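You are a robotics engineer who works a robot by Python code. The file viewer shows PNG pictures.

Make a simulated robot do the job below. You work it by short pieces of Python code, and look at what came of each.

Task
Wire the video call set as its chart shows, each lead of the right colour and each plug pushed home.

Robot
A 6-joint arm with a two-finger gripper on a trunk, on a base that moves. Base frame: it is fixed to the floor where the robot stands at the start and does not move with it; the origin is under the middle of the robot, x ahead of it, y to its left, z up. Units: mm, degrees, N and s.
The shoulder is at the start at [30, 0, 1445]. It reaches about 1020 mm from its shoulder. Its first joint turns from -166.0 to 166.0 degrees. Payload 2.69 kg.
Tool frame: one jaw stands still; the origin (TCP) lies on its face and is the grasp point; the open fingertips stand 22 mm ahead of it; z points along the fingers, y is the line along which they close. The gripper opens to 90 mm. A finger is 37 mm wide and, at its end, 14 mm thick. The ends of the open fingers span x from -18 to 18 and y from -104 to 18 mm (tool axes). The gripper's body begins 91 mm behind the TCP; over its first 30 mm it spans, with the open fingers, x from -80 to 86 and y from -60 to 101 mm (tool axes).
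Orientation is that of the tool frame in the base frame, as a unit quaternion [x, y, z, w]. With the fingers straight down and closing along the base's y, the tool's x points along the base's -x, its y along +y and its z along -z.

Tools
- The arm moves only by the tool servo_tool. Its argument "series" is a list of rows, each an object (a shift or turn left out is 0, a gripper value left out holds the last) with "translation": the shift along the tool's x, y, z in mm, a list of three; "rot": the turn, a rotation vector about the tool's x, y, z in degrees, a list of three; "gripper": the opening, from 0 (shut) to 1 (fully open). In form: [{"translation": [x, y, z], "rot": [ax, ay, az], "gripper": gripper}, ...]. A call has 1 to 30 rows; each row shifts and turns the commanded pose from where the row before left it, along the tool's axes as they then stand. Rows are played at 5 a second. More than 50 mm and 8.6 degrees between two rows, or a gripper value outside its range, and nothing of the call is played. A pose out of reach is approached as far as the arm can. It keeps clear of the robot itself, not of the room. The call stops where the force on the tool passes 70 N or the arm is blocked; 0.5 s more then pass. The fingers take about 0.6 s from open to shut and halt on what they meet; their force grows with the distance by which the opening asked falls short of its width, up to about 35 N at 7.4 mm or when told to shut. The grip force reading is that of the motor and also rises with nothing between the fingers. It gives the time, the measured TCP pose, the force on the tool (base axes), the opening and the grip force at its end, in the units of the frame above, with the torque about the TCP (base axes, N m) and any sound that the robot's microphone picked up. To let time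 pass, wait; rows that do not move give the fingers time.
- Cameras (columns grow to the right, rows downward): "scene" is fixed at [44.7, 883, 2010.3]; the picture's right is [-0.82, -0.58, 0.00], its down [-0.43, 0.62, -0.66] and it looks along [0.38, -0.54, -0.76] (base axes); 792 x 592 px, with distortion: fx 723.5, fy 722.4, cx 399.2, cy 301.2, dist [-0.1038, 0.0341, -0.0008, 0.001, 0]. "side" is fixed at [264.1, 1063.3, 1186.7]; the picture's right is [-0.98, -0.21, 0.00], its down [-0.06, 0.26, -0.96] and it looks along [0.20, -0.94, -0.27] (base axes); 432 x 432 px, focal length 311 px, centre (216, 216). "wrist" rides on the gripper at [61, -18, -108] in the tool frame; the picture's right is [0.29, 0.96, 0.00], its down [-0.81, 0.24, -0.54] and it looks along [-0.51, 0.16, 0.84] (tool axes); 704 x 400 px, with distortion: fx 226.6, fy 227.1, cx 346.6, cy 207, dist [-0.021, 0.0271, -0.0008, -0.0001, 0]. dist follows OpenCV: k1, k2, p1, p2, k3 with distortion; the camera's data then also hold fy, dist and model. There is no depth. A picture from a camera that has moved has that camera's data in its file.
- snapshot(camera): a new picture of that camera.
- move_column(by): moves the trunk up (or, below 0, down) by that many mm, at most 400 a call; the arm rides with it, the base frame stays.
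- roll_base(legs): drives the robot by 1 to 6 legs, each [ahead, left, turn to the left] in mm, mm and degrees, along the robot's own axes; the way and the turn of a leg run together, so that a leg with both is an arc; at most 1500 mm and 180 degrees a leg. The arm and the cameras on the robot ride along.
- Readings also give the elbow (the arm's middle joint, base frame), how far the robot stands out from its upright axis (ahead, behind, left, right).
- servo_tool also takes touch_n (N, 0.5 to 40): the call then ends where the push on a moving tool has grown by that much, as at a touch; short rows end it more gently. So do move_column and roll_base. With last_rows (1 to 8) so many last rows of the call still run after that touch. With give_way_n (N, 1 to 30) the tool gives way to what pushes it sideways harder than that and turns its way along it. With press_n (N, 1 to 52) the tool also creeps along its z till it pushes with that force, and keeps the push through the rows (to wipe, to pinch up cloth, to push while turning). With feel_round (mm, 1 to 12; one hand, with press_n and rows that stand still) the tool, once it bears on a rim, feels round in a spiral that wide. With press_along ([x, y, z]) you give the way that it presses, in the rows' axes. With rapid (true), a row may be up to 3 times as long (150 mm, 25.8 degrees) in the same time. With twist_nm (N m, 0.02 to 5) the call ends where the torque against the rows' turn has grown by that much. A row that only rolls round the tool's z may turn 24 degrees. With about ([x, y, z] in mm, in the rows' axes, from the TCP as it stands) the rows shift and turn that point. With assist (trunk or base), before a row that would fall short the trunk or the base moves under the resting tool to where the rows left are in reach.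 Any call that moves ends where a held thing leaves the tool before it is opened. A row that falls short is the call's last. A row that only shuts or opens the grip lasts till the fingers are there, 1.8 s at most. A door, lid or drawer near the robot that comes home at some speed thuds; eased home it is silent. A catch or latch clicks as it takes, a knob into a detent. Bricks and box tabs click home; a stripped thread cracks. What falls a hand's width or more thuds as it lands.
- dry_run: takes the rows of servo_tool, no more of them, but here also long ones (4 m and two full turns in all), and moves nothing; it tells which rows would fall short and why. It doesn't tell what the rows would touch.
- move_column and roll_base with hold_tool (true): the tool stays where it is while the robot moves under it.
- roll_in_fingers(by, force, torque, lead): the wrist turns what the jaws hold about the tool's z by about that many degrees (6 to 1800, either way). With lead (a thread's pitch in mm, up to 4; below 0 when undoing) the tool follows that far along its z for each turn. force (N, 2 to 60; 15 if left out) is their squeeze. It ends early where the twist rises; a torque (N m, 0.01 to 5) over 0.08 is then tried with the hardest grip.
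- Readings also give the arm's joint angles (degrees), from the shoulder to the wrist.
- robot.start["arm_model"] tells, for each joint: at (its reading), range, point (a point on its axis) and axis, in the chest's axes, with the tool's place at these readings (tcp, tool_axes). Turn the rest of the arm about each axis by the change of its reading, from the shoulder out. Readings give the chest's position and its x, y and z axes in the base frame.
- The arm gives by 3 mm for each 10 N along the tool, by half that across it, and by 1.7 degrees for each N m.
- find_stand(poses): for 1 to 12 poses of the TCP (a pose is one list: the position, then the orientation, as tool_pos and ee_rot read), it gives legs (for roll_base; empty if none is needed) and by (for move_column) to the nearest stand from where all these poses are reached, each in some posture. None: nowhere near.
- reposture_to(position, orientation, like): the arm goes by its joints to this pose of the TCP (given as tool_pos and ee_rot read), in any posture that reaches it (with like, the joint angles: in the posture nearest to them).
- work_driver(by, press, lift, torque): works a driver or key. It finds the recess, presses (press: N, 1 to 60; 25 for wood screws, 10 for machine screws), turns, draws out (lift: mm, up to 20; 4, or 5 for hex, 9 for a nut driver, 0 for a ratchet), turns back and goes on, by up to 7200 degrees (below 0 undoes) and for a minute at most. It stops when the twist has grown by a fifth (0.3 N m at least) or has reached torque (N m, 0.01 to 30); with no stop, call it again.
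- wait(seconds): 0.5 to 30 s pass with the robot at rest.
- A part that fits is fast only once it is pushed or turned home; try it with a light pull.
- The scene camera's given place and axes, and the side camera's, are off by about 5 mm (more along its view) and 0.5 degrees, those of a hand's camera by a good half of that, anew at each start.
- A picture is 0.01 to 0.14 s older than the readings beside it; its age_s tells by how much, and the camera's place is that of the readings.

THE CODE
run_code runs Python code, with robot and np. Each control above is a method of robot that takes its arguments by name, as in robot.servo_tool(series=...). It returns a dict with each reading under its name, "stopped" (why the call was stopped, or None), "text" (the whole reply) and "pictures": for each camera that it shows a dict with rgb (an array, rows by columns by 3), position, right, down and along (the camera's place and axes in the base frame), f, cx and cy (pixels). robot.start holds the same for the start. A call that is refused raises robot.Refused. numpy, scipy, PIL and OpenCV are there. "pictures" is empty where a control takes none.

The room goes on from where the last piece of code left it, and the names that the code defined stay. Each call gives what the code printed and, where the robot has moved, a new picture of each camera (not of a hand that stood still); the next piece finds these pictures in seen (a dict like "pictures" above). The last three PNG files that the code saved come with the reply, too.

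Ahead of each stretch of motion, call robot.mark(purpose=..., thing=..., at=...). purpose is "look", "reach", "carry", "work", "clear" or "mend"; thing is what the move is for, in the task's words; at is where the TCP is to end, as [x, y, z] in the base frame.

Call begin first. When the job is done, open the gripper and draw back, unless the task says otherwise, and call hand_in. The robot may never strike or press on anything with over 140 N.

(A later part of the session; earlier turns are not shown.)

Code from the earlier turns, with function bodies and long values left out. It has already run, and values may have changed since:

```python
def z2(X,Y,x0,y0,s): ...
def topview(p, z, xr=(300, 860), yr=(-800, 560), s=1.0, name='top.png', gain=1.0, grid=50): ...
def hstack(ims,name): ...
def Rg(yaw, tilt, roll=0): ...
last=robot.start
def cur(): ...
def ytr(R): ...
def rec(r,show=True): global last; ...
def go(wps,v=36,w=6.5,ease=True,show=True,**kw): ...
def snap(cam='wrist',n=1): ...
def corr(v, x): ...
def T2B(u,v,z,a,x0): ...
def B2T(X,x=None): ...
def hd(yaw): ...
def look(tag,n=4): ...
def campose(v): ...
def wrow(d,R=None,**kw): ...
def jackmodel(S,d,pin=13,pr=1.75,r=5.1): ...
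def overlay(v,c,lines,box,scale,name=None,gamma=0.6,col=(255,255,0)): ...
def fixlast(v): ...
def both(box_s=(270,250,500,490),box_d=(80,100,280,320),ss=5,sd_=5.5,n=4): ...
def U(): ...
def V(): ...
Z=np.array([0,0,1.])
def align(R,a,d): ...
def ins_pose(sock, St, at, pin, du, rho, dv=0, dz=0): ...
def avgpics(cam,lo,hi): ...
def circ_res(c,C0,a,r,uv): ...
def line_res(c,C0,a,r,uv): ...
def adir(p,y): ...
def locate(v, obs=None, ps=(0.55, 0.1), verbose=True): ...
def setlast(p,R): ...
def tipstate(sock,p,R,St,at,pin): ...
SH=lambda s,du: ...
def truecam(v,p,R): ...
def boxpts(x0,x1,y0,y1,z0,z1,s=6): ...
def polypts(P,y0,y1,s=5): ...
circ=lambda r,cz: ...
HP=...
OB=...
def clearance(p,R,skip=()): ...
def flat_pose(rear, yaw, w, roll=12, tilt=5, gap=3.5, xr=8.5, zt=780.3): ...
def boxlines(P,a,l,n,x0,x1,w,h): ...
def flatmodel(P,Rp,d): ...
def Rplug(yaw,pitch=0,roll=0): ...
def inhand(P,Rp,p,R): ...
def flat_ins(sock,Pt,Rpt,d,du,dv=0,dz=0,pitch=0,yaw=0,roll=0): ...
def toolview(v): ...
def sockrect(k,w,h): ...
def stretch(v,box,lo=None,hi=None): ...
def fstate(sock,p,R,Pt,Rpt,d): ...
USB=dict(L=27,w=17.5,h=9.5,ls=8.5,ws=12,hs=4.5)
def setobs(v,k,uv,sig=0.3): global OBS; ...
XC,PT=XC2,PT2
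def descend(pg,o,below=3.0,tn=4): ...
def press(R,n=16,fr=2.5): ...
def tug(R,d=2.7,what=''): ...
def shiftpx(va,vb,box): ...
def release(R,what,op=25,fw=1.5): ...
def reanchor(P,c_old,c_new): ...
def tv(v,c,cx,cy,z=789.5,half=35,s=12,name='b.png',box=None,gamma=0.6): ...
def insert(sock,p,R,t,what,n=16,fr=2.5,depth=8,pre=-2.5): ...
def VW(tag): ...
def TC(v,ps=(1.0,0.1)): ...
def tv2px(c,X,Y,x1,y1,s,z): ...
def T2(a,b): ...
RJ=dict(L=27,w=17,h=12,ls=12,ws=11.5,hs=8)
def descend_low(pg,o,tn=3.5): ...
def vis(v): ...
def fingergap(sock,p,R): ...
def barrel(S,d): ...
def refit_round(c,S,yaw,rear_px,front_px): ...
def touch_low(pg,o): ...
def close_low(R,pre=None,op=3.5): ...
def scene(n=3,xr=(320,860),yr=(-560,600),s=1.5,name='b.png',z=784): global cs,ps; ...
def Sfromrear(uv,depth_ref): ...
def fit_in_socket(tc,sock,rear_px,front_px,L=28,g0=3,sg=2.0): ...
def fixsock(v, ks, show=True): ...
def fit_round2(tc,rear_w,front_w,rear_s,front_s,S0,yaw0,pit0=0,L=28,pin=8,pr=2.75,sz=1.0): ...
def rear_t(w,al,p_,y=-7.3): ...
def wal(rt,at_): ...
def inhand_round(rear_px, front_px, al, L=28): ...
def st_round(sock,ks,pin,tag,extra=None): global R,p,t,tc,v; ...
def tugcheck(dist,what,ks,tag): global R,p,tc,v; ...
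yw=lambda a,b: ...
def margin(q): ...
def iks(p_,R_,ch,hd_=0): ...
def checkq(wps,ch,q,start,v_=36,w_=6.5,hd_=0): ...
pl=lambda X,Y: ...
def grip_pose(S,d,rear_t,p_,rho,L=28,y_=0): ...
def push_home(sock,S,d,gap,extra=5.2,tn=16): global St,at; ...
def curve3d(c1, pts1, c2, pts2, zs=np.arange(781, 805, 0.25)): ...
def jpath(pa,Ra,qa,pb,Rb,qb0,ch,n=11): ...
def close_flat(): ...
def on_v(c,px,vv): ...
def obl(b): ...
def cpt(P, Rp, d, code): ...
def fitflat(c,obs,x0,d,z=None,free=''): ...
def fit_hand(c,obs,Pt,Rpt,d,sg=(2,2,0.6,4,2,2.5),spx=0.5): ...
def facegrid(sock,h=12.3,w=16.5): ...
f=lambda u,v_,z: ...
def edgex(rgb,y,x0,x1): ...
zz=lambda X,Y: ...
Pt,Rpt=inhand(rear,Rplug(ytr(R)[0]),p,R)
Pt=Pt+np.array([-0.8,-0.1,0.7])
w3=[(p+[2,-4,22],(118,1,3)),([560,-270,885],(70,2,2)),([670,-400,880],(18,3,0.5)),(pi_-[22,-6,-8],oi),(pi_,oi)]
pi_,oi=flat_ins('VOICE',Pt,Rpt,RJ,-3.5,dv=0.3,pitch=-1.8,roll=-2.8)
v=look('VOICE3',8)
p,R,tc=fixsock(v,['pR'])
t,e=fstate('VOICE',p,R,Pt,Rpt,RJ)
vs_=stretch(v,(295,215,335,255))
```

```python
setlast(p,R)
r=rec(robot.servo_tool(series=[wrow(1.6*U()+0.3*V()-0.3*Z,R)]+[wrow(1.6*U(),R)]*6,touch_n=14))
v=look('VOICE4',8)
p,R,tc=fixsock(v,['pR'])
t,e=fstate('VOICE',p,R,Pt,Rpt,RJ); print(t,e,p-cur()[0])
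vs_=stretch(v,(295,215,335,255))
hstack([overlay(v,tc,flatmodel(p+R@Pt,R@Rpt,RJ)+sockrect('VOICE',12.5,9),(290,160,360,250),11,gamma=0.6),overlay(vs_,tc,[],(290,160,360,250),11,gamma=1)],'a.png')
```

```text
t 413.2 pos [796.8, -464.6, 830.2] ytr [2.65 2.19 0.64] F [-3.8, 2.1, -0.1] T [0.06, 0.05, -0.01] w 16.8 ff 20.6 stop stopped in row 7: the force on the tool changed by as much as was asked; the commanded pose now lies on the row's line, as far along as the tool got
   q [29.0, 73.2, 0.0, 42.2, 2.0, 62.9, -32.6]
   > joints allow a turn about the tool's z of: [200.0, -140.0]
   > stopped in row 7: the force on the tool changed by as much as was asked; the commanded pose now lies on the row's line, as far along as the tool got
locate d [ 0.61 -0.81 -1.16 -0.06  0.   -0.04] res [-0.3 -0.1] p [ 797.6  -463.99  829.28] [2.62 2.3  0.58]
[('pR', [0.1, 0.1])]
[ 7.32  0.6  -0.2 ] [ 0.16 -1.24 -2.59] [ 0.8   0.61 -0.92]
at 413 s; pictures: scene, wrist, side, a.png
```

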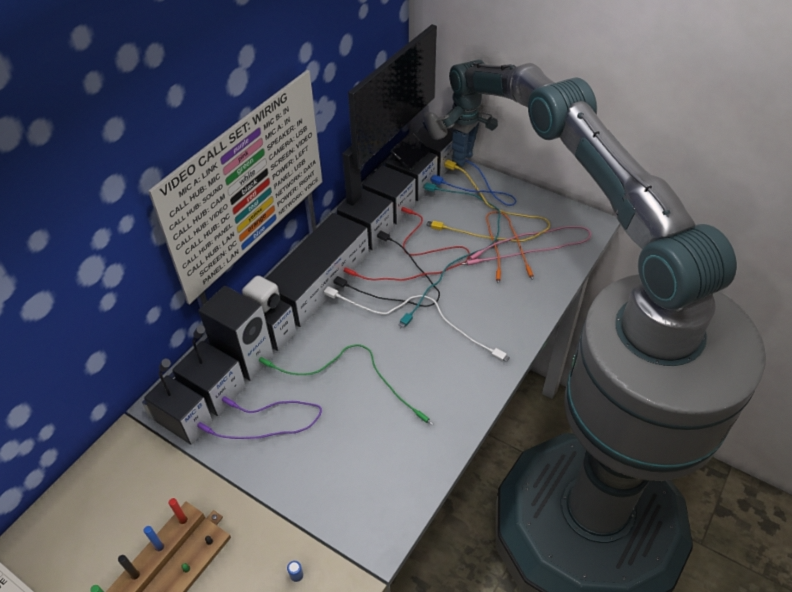

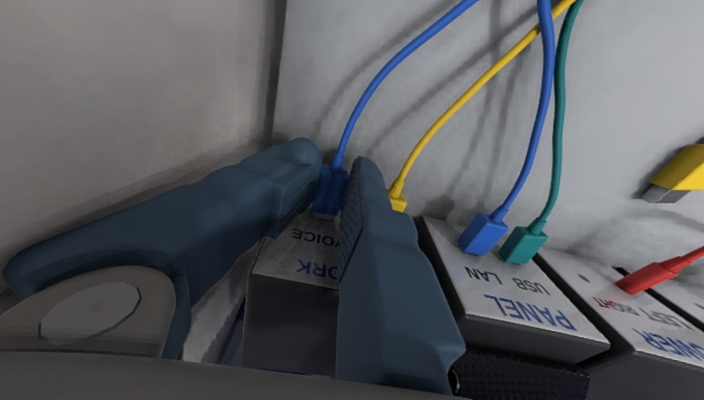

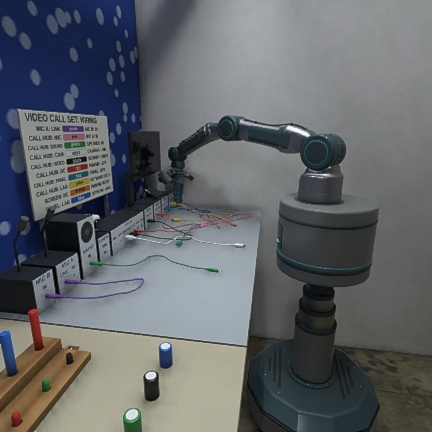

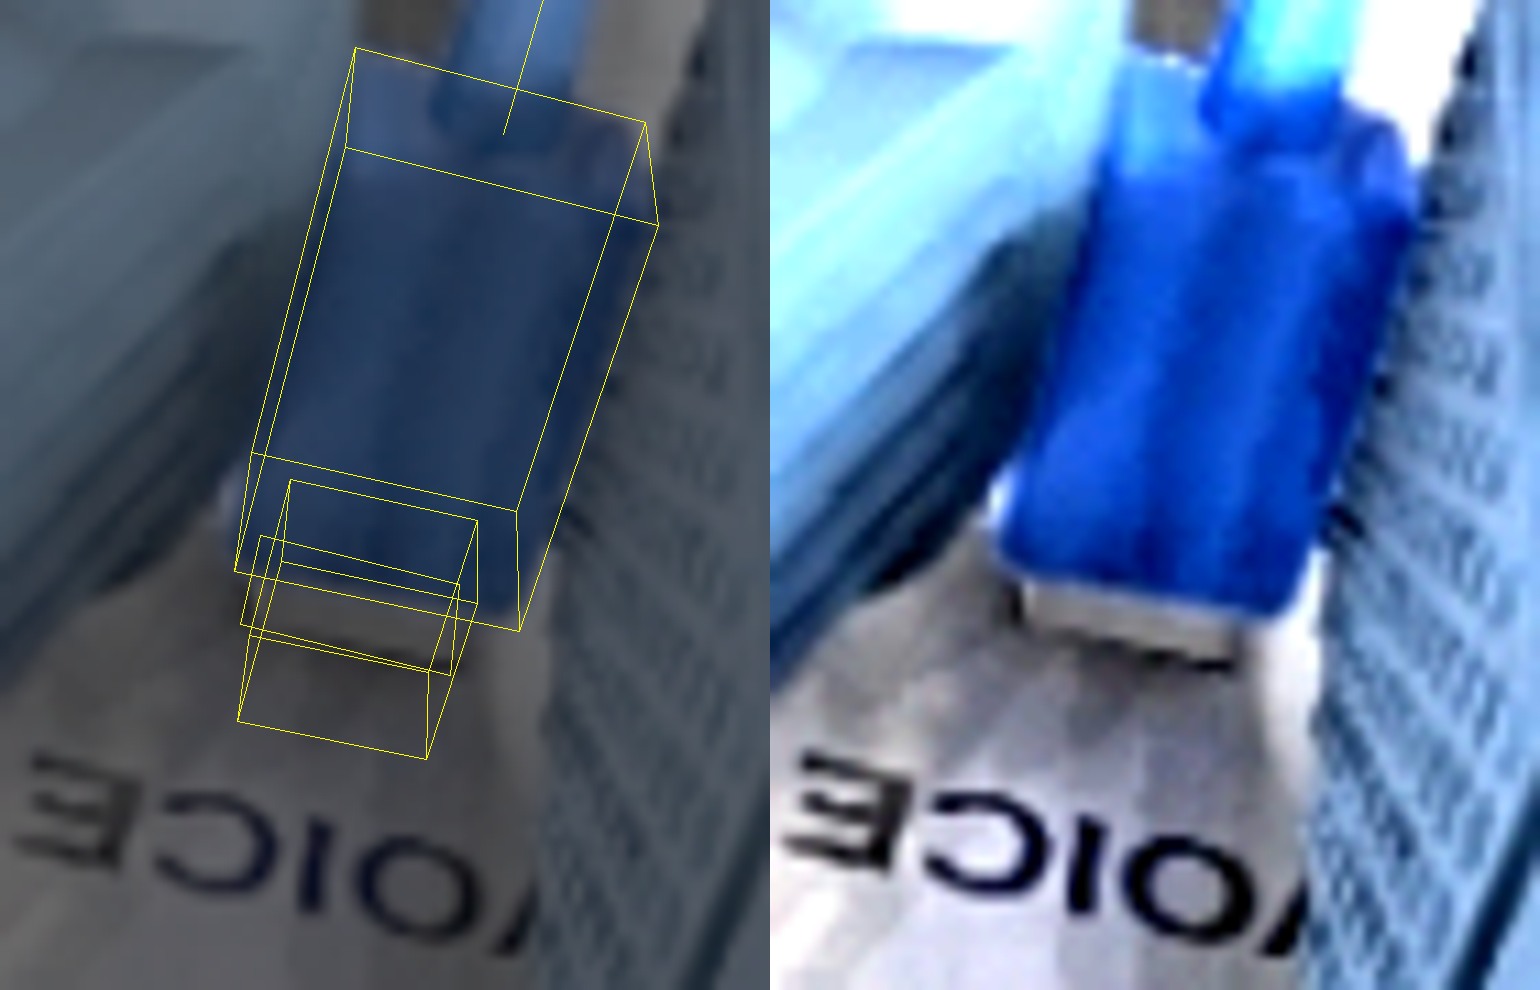

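```python
print(clearance(p,R))
rr,pp=snap('side',10); pp['tag']='side'; cd=corr(pp,XC)
rr,ps=snap('scene',10); ps['tag']='scene'; cs=corr(ps,XC)
sub=[[p+R@x,p+R@x+[0,0,1]] for x in HP['grey'][::7]]
a=overlay(pp,cd,obl(OB['screen'])+[[T2B(u,v_,z,XC[18],XC[19]) for z in (981,1050)] for u,v_ in ((54,-380),)],(135,140,205,215),12,gamma=0.5)
b=overlay(ps,cs,obl(OB['screen']),(400,70,490,150),11,gamma=0.5)
hstack([a,b],'a.png')
G=B2T(HP['grey']@R.T+p); k=G[:,2]>975; print(G[k][np.argmax(G[k][:,0])],G[np.argmax(G[:,0])],G[:,2].max())
```

```text
[(np.float64(2.7), 'finger', 'wall'), (np.float64(6.0), 'body', 'wall'), (np.float64(6.8), 'wrist', 'wall')]
[  41.38 -406.55  975.89] [  49.02 -406.47  969.99] 999.9144082884667
at 413 s; pictures: a.png
```

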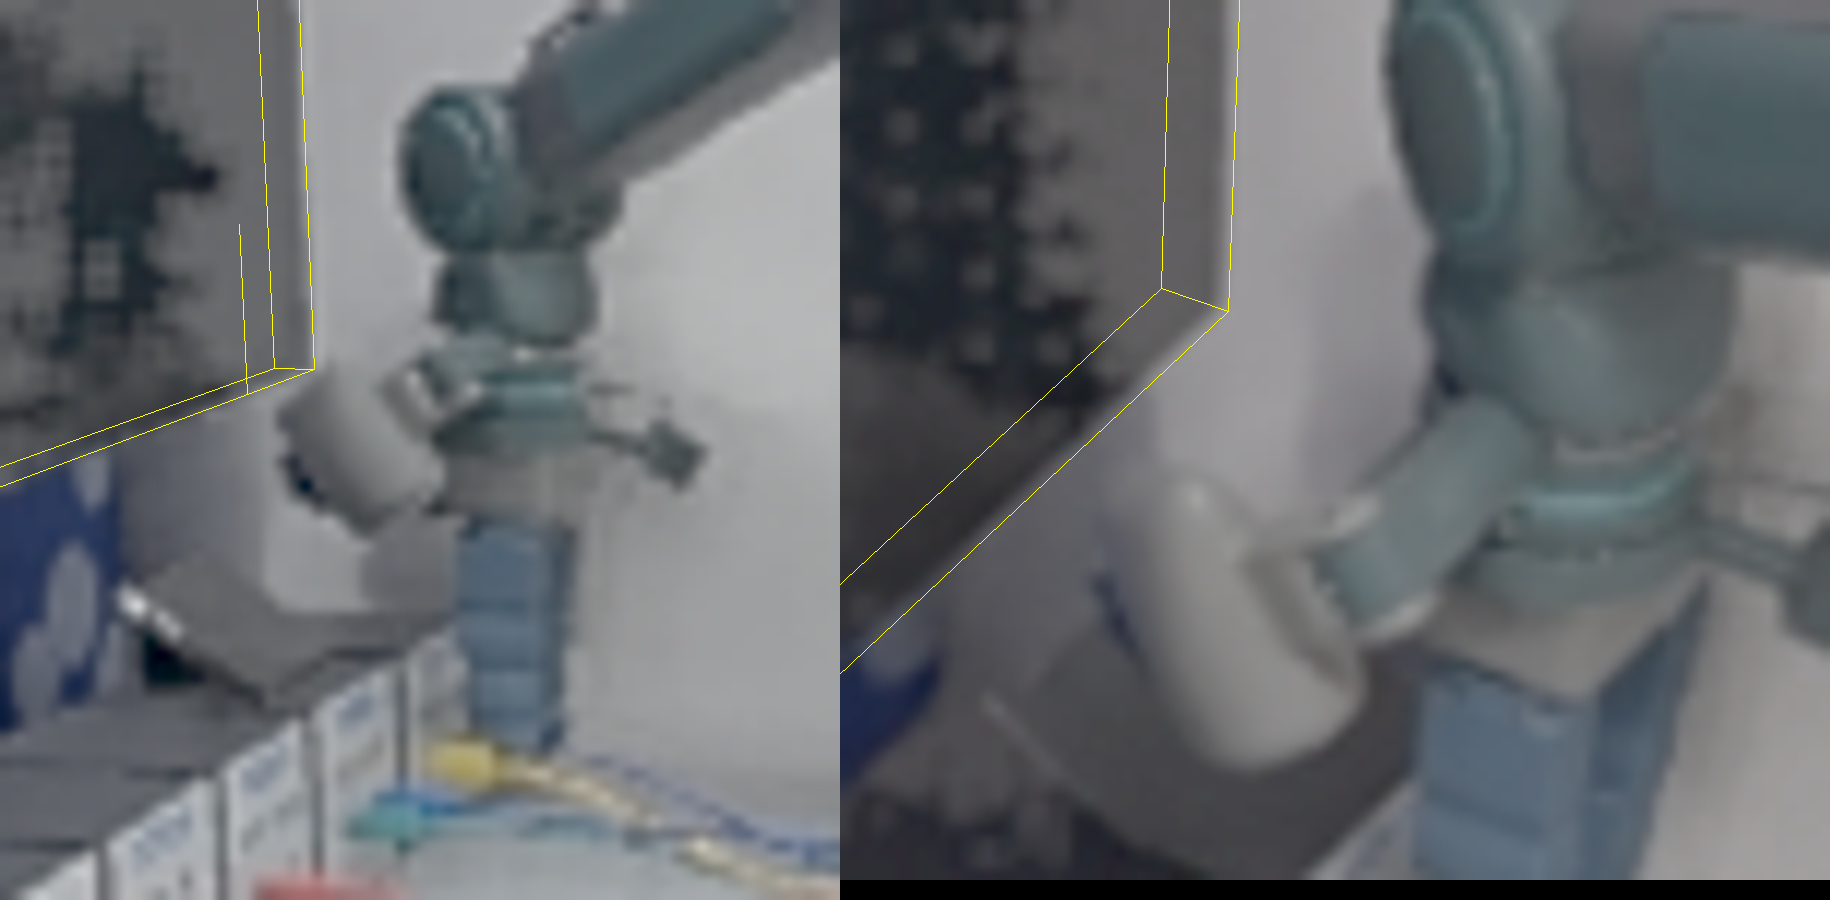

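```python
setlast(p,R)
r=rec(robot.servo_tool(series=[wrow(1.6*U()+0.3*V(),R)]+[wrow(1.6*U(),R)]*6,touch_n=19))
v=look('VOICE5',8)
p,R,tc=fixsock(v,['pR'])
t,e=fstate('VOICE',p,R,Pt,Rpt,RJ); print(t,e,p-cur()[0])
vs_=stretch(v,(295,215,335,255))
hstack([overlay(v,tc,flatmodel(p+R@Pt,R@Rpt,RJ)+sockrect('VOICE',12.5,9),(290,160,360,250),11,gamma=0.6),overlay(vs_,tc,facegrid('VOICE'),(290,160,360,250),11,gamma=1)],'a.png')
```

```text
t 414.8 pos [802.0, -463.0, 829.3] ytr [2.42 1.97 0.88] F [-17.6, 2.3, -0.1] T [0.07, 0.24, -0.09] w 16.8 ff 20.1 stop None
   q [28.7, 75.3, 0.0, 37.9, 1.9, 65.4, -32.0]
   > joints allow a turn about the tool's z of: [200.0, -140.0]
   > heard: snap
locate d [ 0.38 -0.37 -0.47 -0.03 -0.   -0.02] res [-0.1 -0. ] p [ 801.93 -464.2   829.53] [2.3  2.   0.87]
[('pR', [0.1, 0.0])]
[11.51  0.1  -0.17] [-0.17 -0.94 -2.3 ] [-0.07 -1.2   0.23]
at 415 s; pictures: scene, wrist, side, a.png
```

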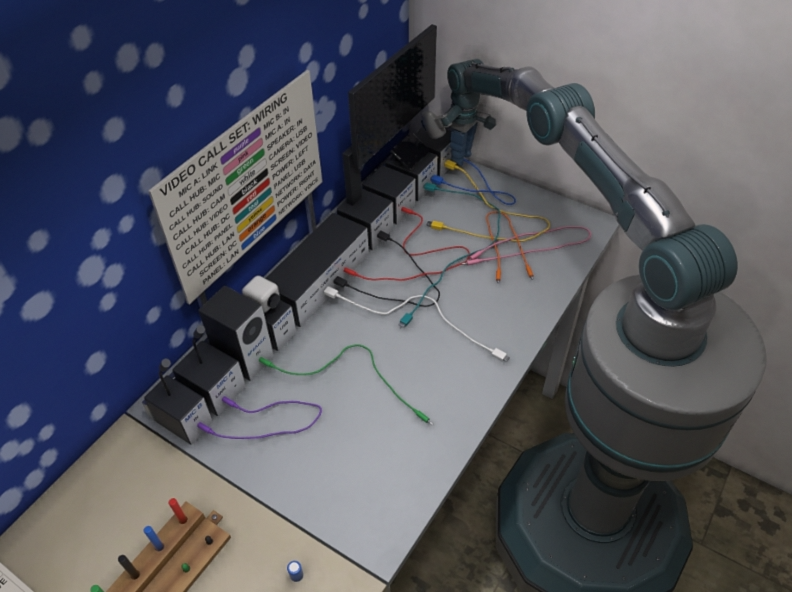

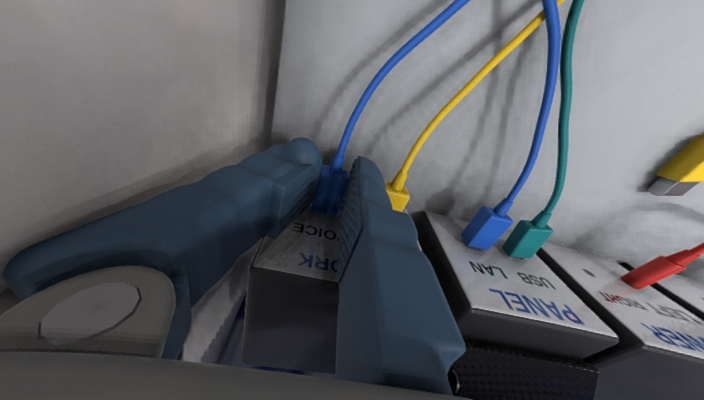

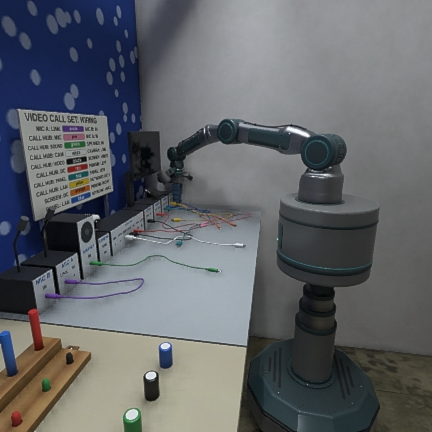

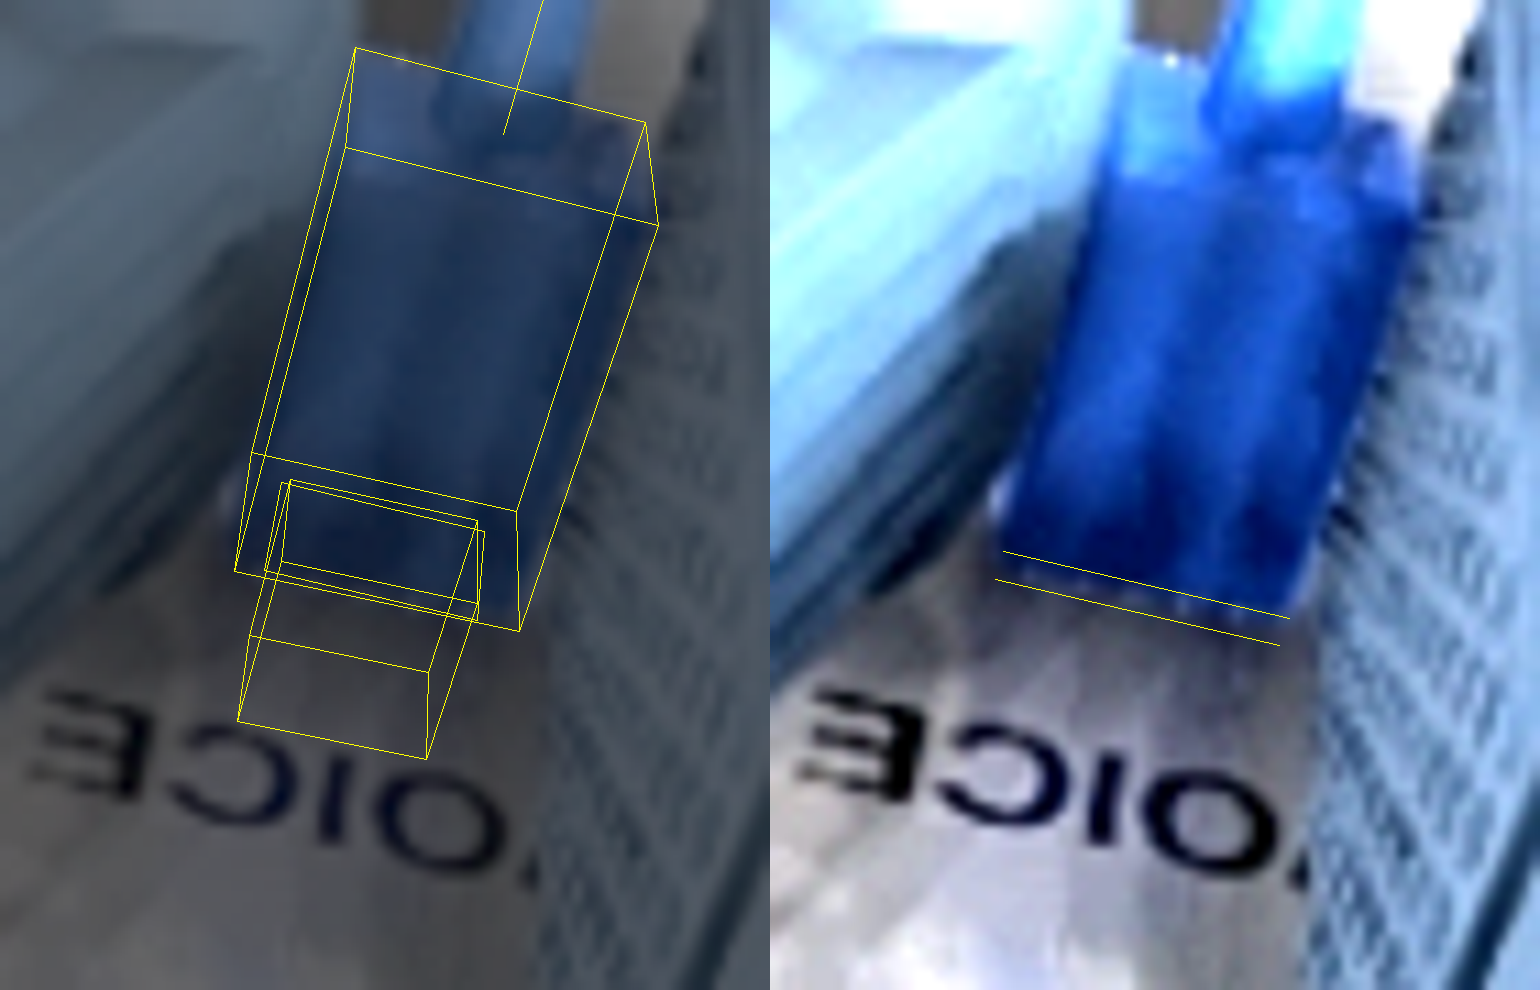

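```python
setlast(p,R); tugcheck(8.6,'blue plug in NETWORK: VOICE',['pR'],'VOICE6')
rr,ps=snap('scene',10); ps['tag']='scene'; cs=corr(ps,XC)
USB.update(w=16.5)
T1=np.array([617.7,28.5,785.05]); ty=90
hstack([overlay(ps,cs,flatmodel(T1,Rplug(ty),USB),(390,300,425,335),22,gamma=0.8),topview(cs,785,xr=(580,680),yr=(-30,90),s=7,name=None,grid=10)],'a.png')
```

```text
t 415.8 pos [801.6, -463.0, 828.9] ytr [2.65 2.88 0.62] F [7.1, -1.5, -4.6] T [0.06, 0.09, -0.03] w 16.8 ff 20.8 stop None
   q [28.9, 73.0, 0.0, 42.4, 2.3, 62.2, -32.7]
   > mean force: [4.61, -0.74, -3.98]
   > joints allow a turn about the tool's z of: [200.0, -140.0]
hand moved by 0.13 force [4.61, -0.74, -3.98]
at 416 s; pictures: scene, wrist, side, a.png
```

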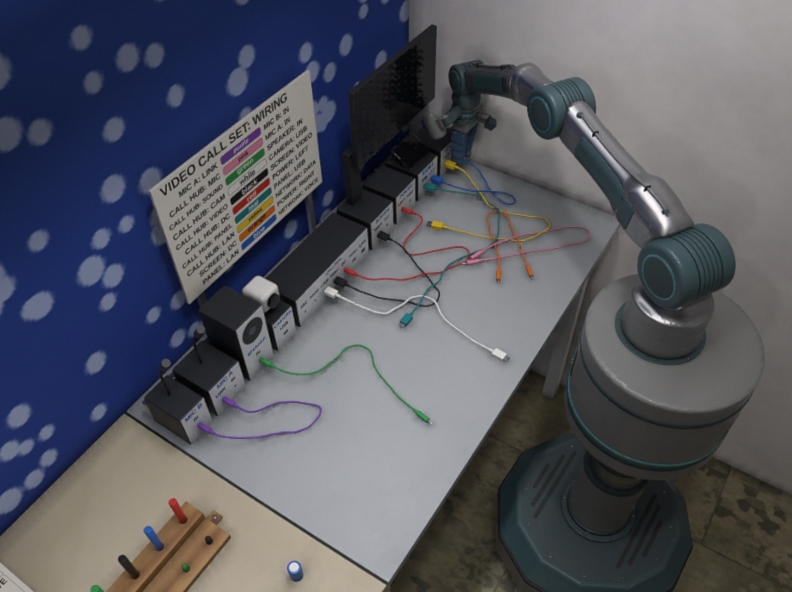

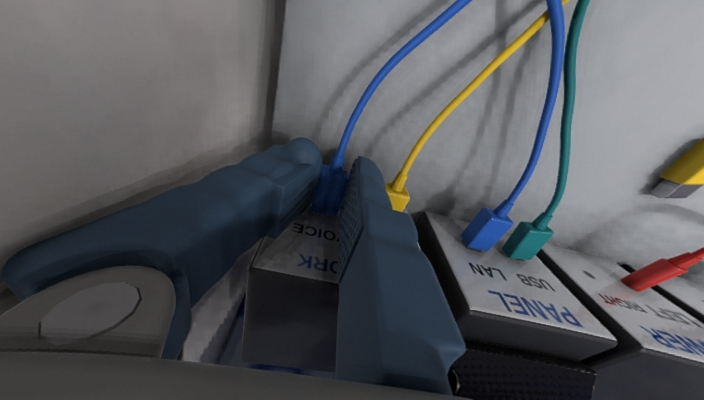

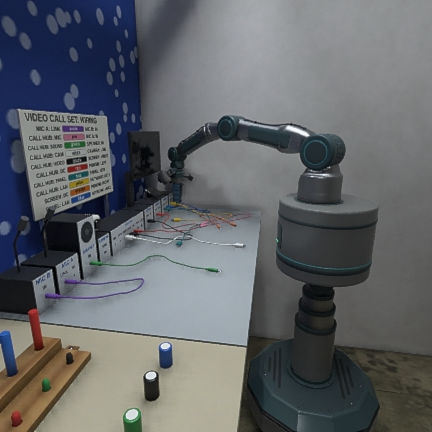

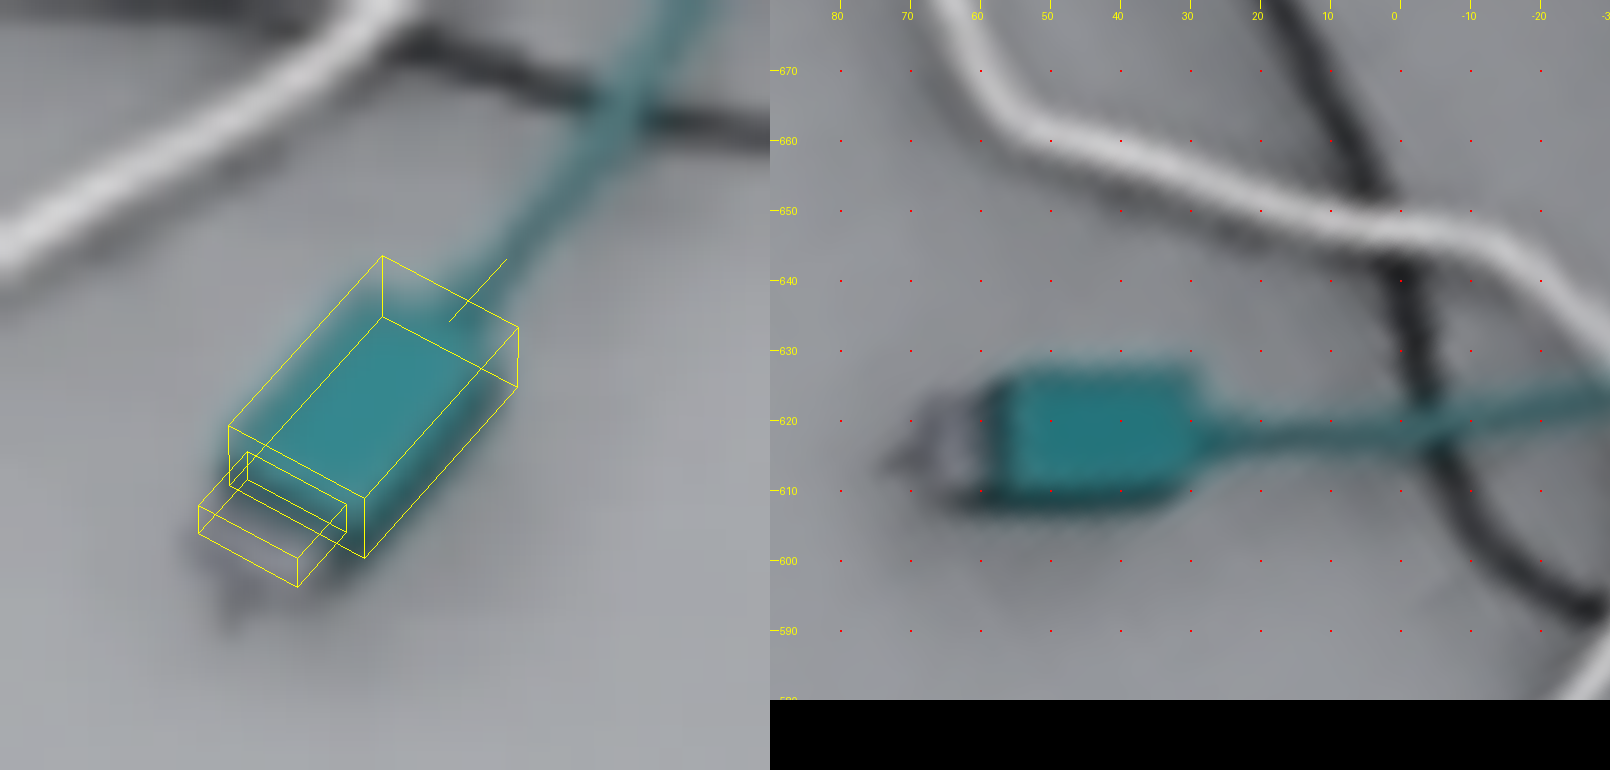

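```python
setlast(p,R)
robot.mark(purpose='clear',thing='blue plug in NETWORK: VOICE',at=(p+[-20,5,30]).tolist())
r=rec(robot.servo_tool(series=[wrow(1.3*U()-0.8*Z,R),wrow(1.0*V(),R,gripper=20.5/90),{},{}]))
p,R=campose(look('VOICE7',1)); setlast(p,R)
ch=np.array(last['chest position'],float); q0=np.array(last['joint angles'],float)
rear=np.array([617.7,31,785.05]); yaw=90
pg,Rl=flat_pose(rear,yaw,16.5,roll=16,tilt=6,gap=5.7,xr=7); o=(yaw,6,16); print(pg)
w=[(p+[-10,1.5,18],(2.5,3,0)),([755,-430,875],(5,4,0)),([680,-260,890],(35,5,6),25),([625,-50,868],(76,6,14)),(pg+[1,-8,30],(88,6,16)),(pg+[0,0,16],o)]
q=checkq(w,ch,q0,(p,R),v_=42,w_=8)
```

```text
t 416.8 pos [801.2, -461.9, 830.2] ytr [2.66 2.89 0.85] F [-0.4, 0.4, -0.7] T [0.01, -0.01, -0.02] w 20.8 ff 0.1 stop None
   q [28.9, 73.5, 0.0, 41.7, 2.4, 62.6, -32.7]
   > mean force: [-0.28, 0.85, -0.51]
   > joints allow a turn about the tool's z of: [200.0, -140.0]
[610.27  35.61 803.04]
0 [ 792. -462.  846.    3.    3.    0.] [ 29.  70.   0.  48.   2.  60. -32.] 0.0 (np.float64(6.1), 'finger', 'wall')
1 [ 768. -444.  868.    4.    4.    0.] [ 29.  62.   0.  61.   2.  54. -34.] 0.0 (np.float64(24.0), 'finger', 'wall')
2 [ 745. -416.  878.    7.    4.    0.] [ 28.  56.   0.  72.   3.  49. -36.] 0.0 (np.float64(52.4), 'finger', 'wall')
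3 [ 727. -383.  883.   12.    4.    1.] [ 26.  51.   0.  80.   5.  46. -41.] 0.0 (np.float64(80.0), 'wrist', 'wall')
4 [ 711. -348.  886.   18.    5.    2.] [ 25.  48.   0.  86.   7.  44. -47.] 0.0 (np.float64(87.6), 'finger', 'boxes')
5 [ 698. -313.  889.   25.    5.    4.] [ 22.  46.   0.  91.   9.  43. -54.] 0.0 (np.float64(92.2), 'finger', 'boxes')
6 [ 686. -277.  890.   32.    5.    5.] [ 20.  44.   0.  94.  11.  43. -60.] 0.0 (np.float64(95.5), 'finger', 'boxes')
7 [ 674. -240.  890.   39.    5.    7.] [ 17.  43.   0.  98.  12.  43. -65.] 0.0 (np.float64(98.7), 'finger', 'boxes')
8 [ 663. -205.  888.   46.    5.    8.] [ 14.  42.   0. 100.  13.  43. -69.] 0.0 (np.float64(100.8), 'finger', 'boxes')
9 [ 653. -170.  885.   53.    6.   10.] [ 11.  41.   0. 102.  13.  44. -74.] 0.0 (np.float64(102.3), 'finger', 'boxes')
10 [ 644. -135.  881.   60.    6.   11.] [  8.  41.   0. 103.  14.  45. -78.] 0.0 (np.float64(104.0), 'finger', 'boxes')
11 [636. -99. 876.  67.   6.  12.] [  4.  42.   0. 103.  13.  46. -81.] 0.0 (np.float64(106.2), 'finger', 'boxes')
12 [628. -62. 870.  74.   6.  14.] [ -0.  43.   0. 103.  13.  46. -83.] 0.0 (np.float64(102.3), 'finger', 'table')
13 [620. -26. 862.  80.   6.  15.] [ -4.  44.   0. 103.  13.  47. -85.] 0.0 (np.float64(92.5), 'finger', 'table')
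14 [614.   9. 847.  85.   6.  16.] [ -8.  46.   0. 101.  13.  47. -85.] 0.0 (np.float64(76.5), 'finger', 'table')
15 [611.  31. 829.  89.   6.  16.] [-11.  48.   0. 100.  13.  47. -87.] 0.0 (np.float64(58.4), 'finger', 'table')
16 [610.  36. 819.  90.   6.  16.] [-12.  50.   0. 100.  13.  46. -87.] 0.0 (np.float64(48.2), 'finger', 'table')
at 417 s; pictures: scene, wrist, side
```

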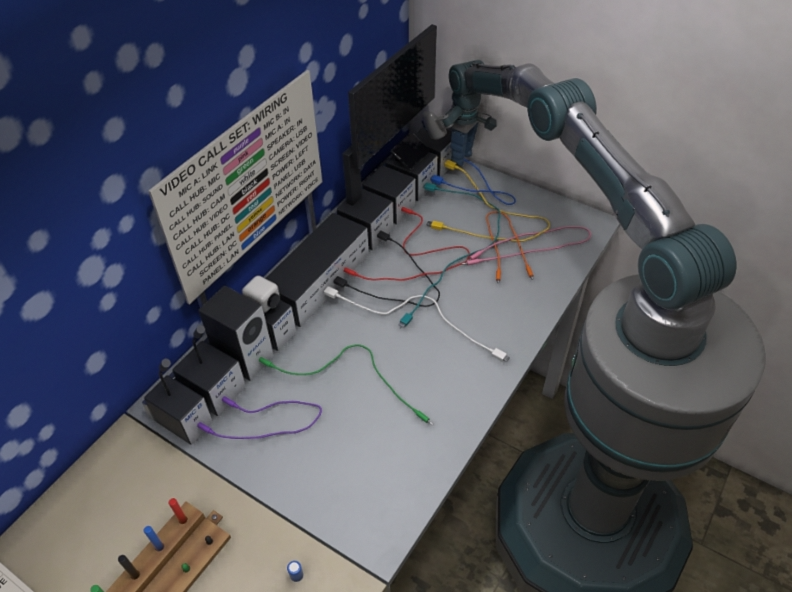

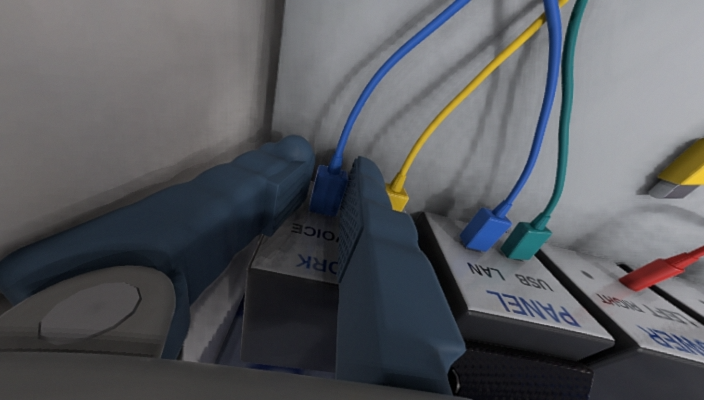

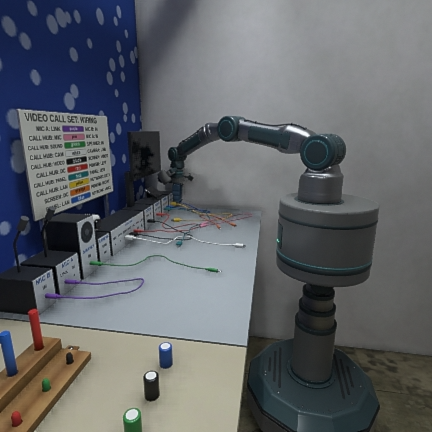

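```python
robot.mark(purpose='reach',thing='teal lead, second plug',at=pg.tolist())
r=go(w,v=42,w=8)
v=look('t1a',6); c=corr(v,XC); print(vis(v))
overlay(v,c,flatmodel(rear,Rplug(yaw),USB),(270,110,390,230),9,'a.png'); print(campose(v)[0],cur()[0])
```

```text
t 421.2 pos [610.6, 36.5, 819.0] ytr [89.73  5.77 15.72] F [0.0, 1.2, -0.5] T [0.01, 0.01, -0.03] w 24.9 ff 0.0 stop None
   q [-11.5, 49.2, 0.0, 100.1, 12.4, 45.4, -87.4]
   > joints allow a turn about the tool's z of: [260.0, -80.0]
   rows 17 err [ 0.33  0.89 -0.04] [-0.27 -0.23 -0.28]
{'micB': [146, 436], 'link': [130, 428], 'micA': [120, 423], 'spk': [91, 409], 'cam': [38, 386]}
[608.95  36.47 818.86] [610.6  36.5 819. ]
at 421 s; pictures: scene, wrist, side, a.png
```

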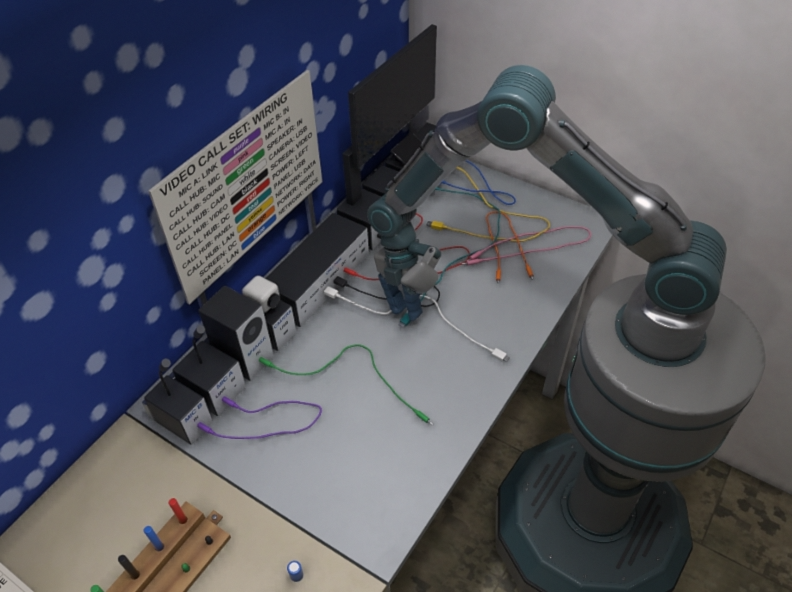

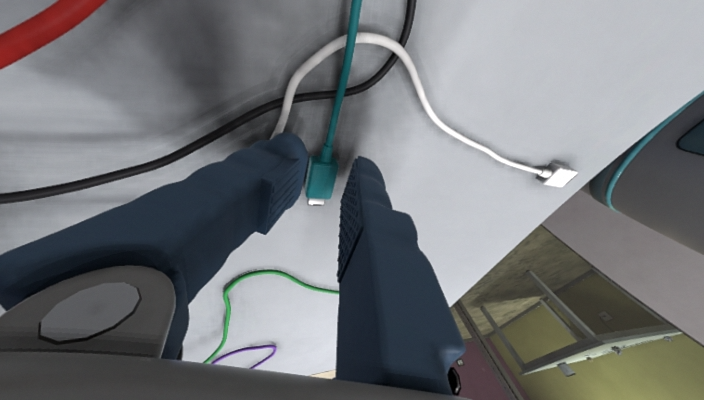

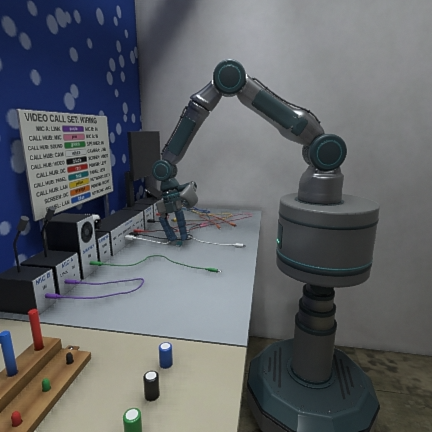

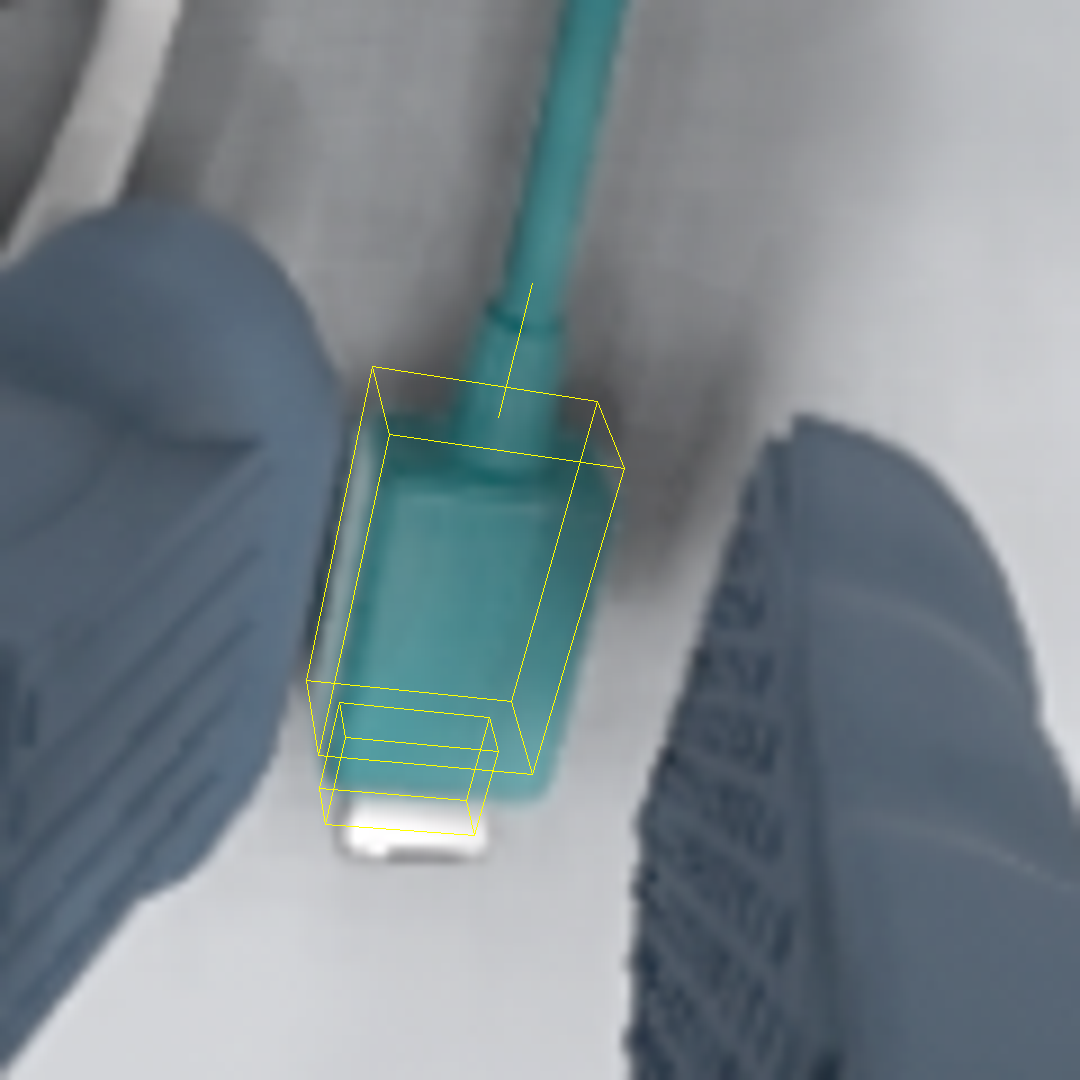

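```python
zz=lambda X,Y:z2(X,Y,270,110,9)
obs=[(('b',0,-1,-1),zz(378,410)),(('b',0,1,-1),zz(600,432)),(('b',0,1,1),zz(628,495)),(('b',0,-1,1),zz(390,468)),(('b',1,-1,1),zz(328,790)),(('b',1,1,1),zz(548,803)),(('s',1,-1,1),zz(338,856)),(('s',1,1,1),zz(490,860))]
rear,yaw=fitflat(c,obs,[617,33,92],USB)
pg,Rl=flat_pose(rear,yaw,16.5,roll=16,tilt=6,gap=5.5,xr=6); o=(yaw,6,16); print(pg)
setlast(*campose(v))
r=descend(pg,o)
if r['stopped'] and r['tool_pos'][2]<808.5: r=close_flat()
v=look('t1b',6); c=toolview(v); p,R=campose(v)
Pt,Rpt=inhand(rear,Rplug(ytr(R)[0]),p,R); print(p,Pt); Pt[1]=-11.0
overlay(v,c,flatmodel(Pt,Rpt,USB),(290,145,370,240),11,'a.png',gamma=0.6)
```

```text
fit [616.93  33.63  91.57] [-0.2 -0.6 -0.1  0.  -0.3  0.6  0.3  0.6  0.5 -0.3 -0.5 -0.3  0.4 -0.3 -0.1  0.1]
[609.61  37.04 803.04]
t 422.8 pos [614.3, 35.6, 808.2] ytr [91.35  6.09 16.05] F [0.9, 0.4, 1.1] T [0.01, -0.04, 0.02] w 24.6 ff 0.0 stop stopped in row 6: the force on the tool changed by as much as was asked; the commanded pose now lies on the row's line, as far along as the tool got
   q [-11.4, 51.0, 0.0, 98.8, 12.3, 45.4, -89.0]
   > joints allow a turn about the tool's z of: [260.0, -80.0]
   > stopped in row 6: the force on the tool changed by as much as was asked; the commanded pose now lies on the row's line, as far along as the tool got
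t 424.0 pos [613.3, 37.2, 804.8] ytr [91.35  6.09 16.05] F [2.0, 0.3, 3.5] T [0.0, -0.07, -0.01] w 15.4 ff 35.4 stop None
   q [-11.5, 51.4, 0.0, 98.6, 12.3, 45.4, -89.0]
   > mean force: [1.44, -0.31, 5.62]
   > joints allow a turn about the tool's z of: [260.0, -80.0]
[612.2   36.99 803.91] [ 5.22 -9.72 16.37]
at 424 s; pictures: scene, wrist, side, a.png
```

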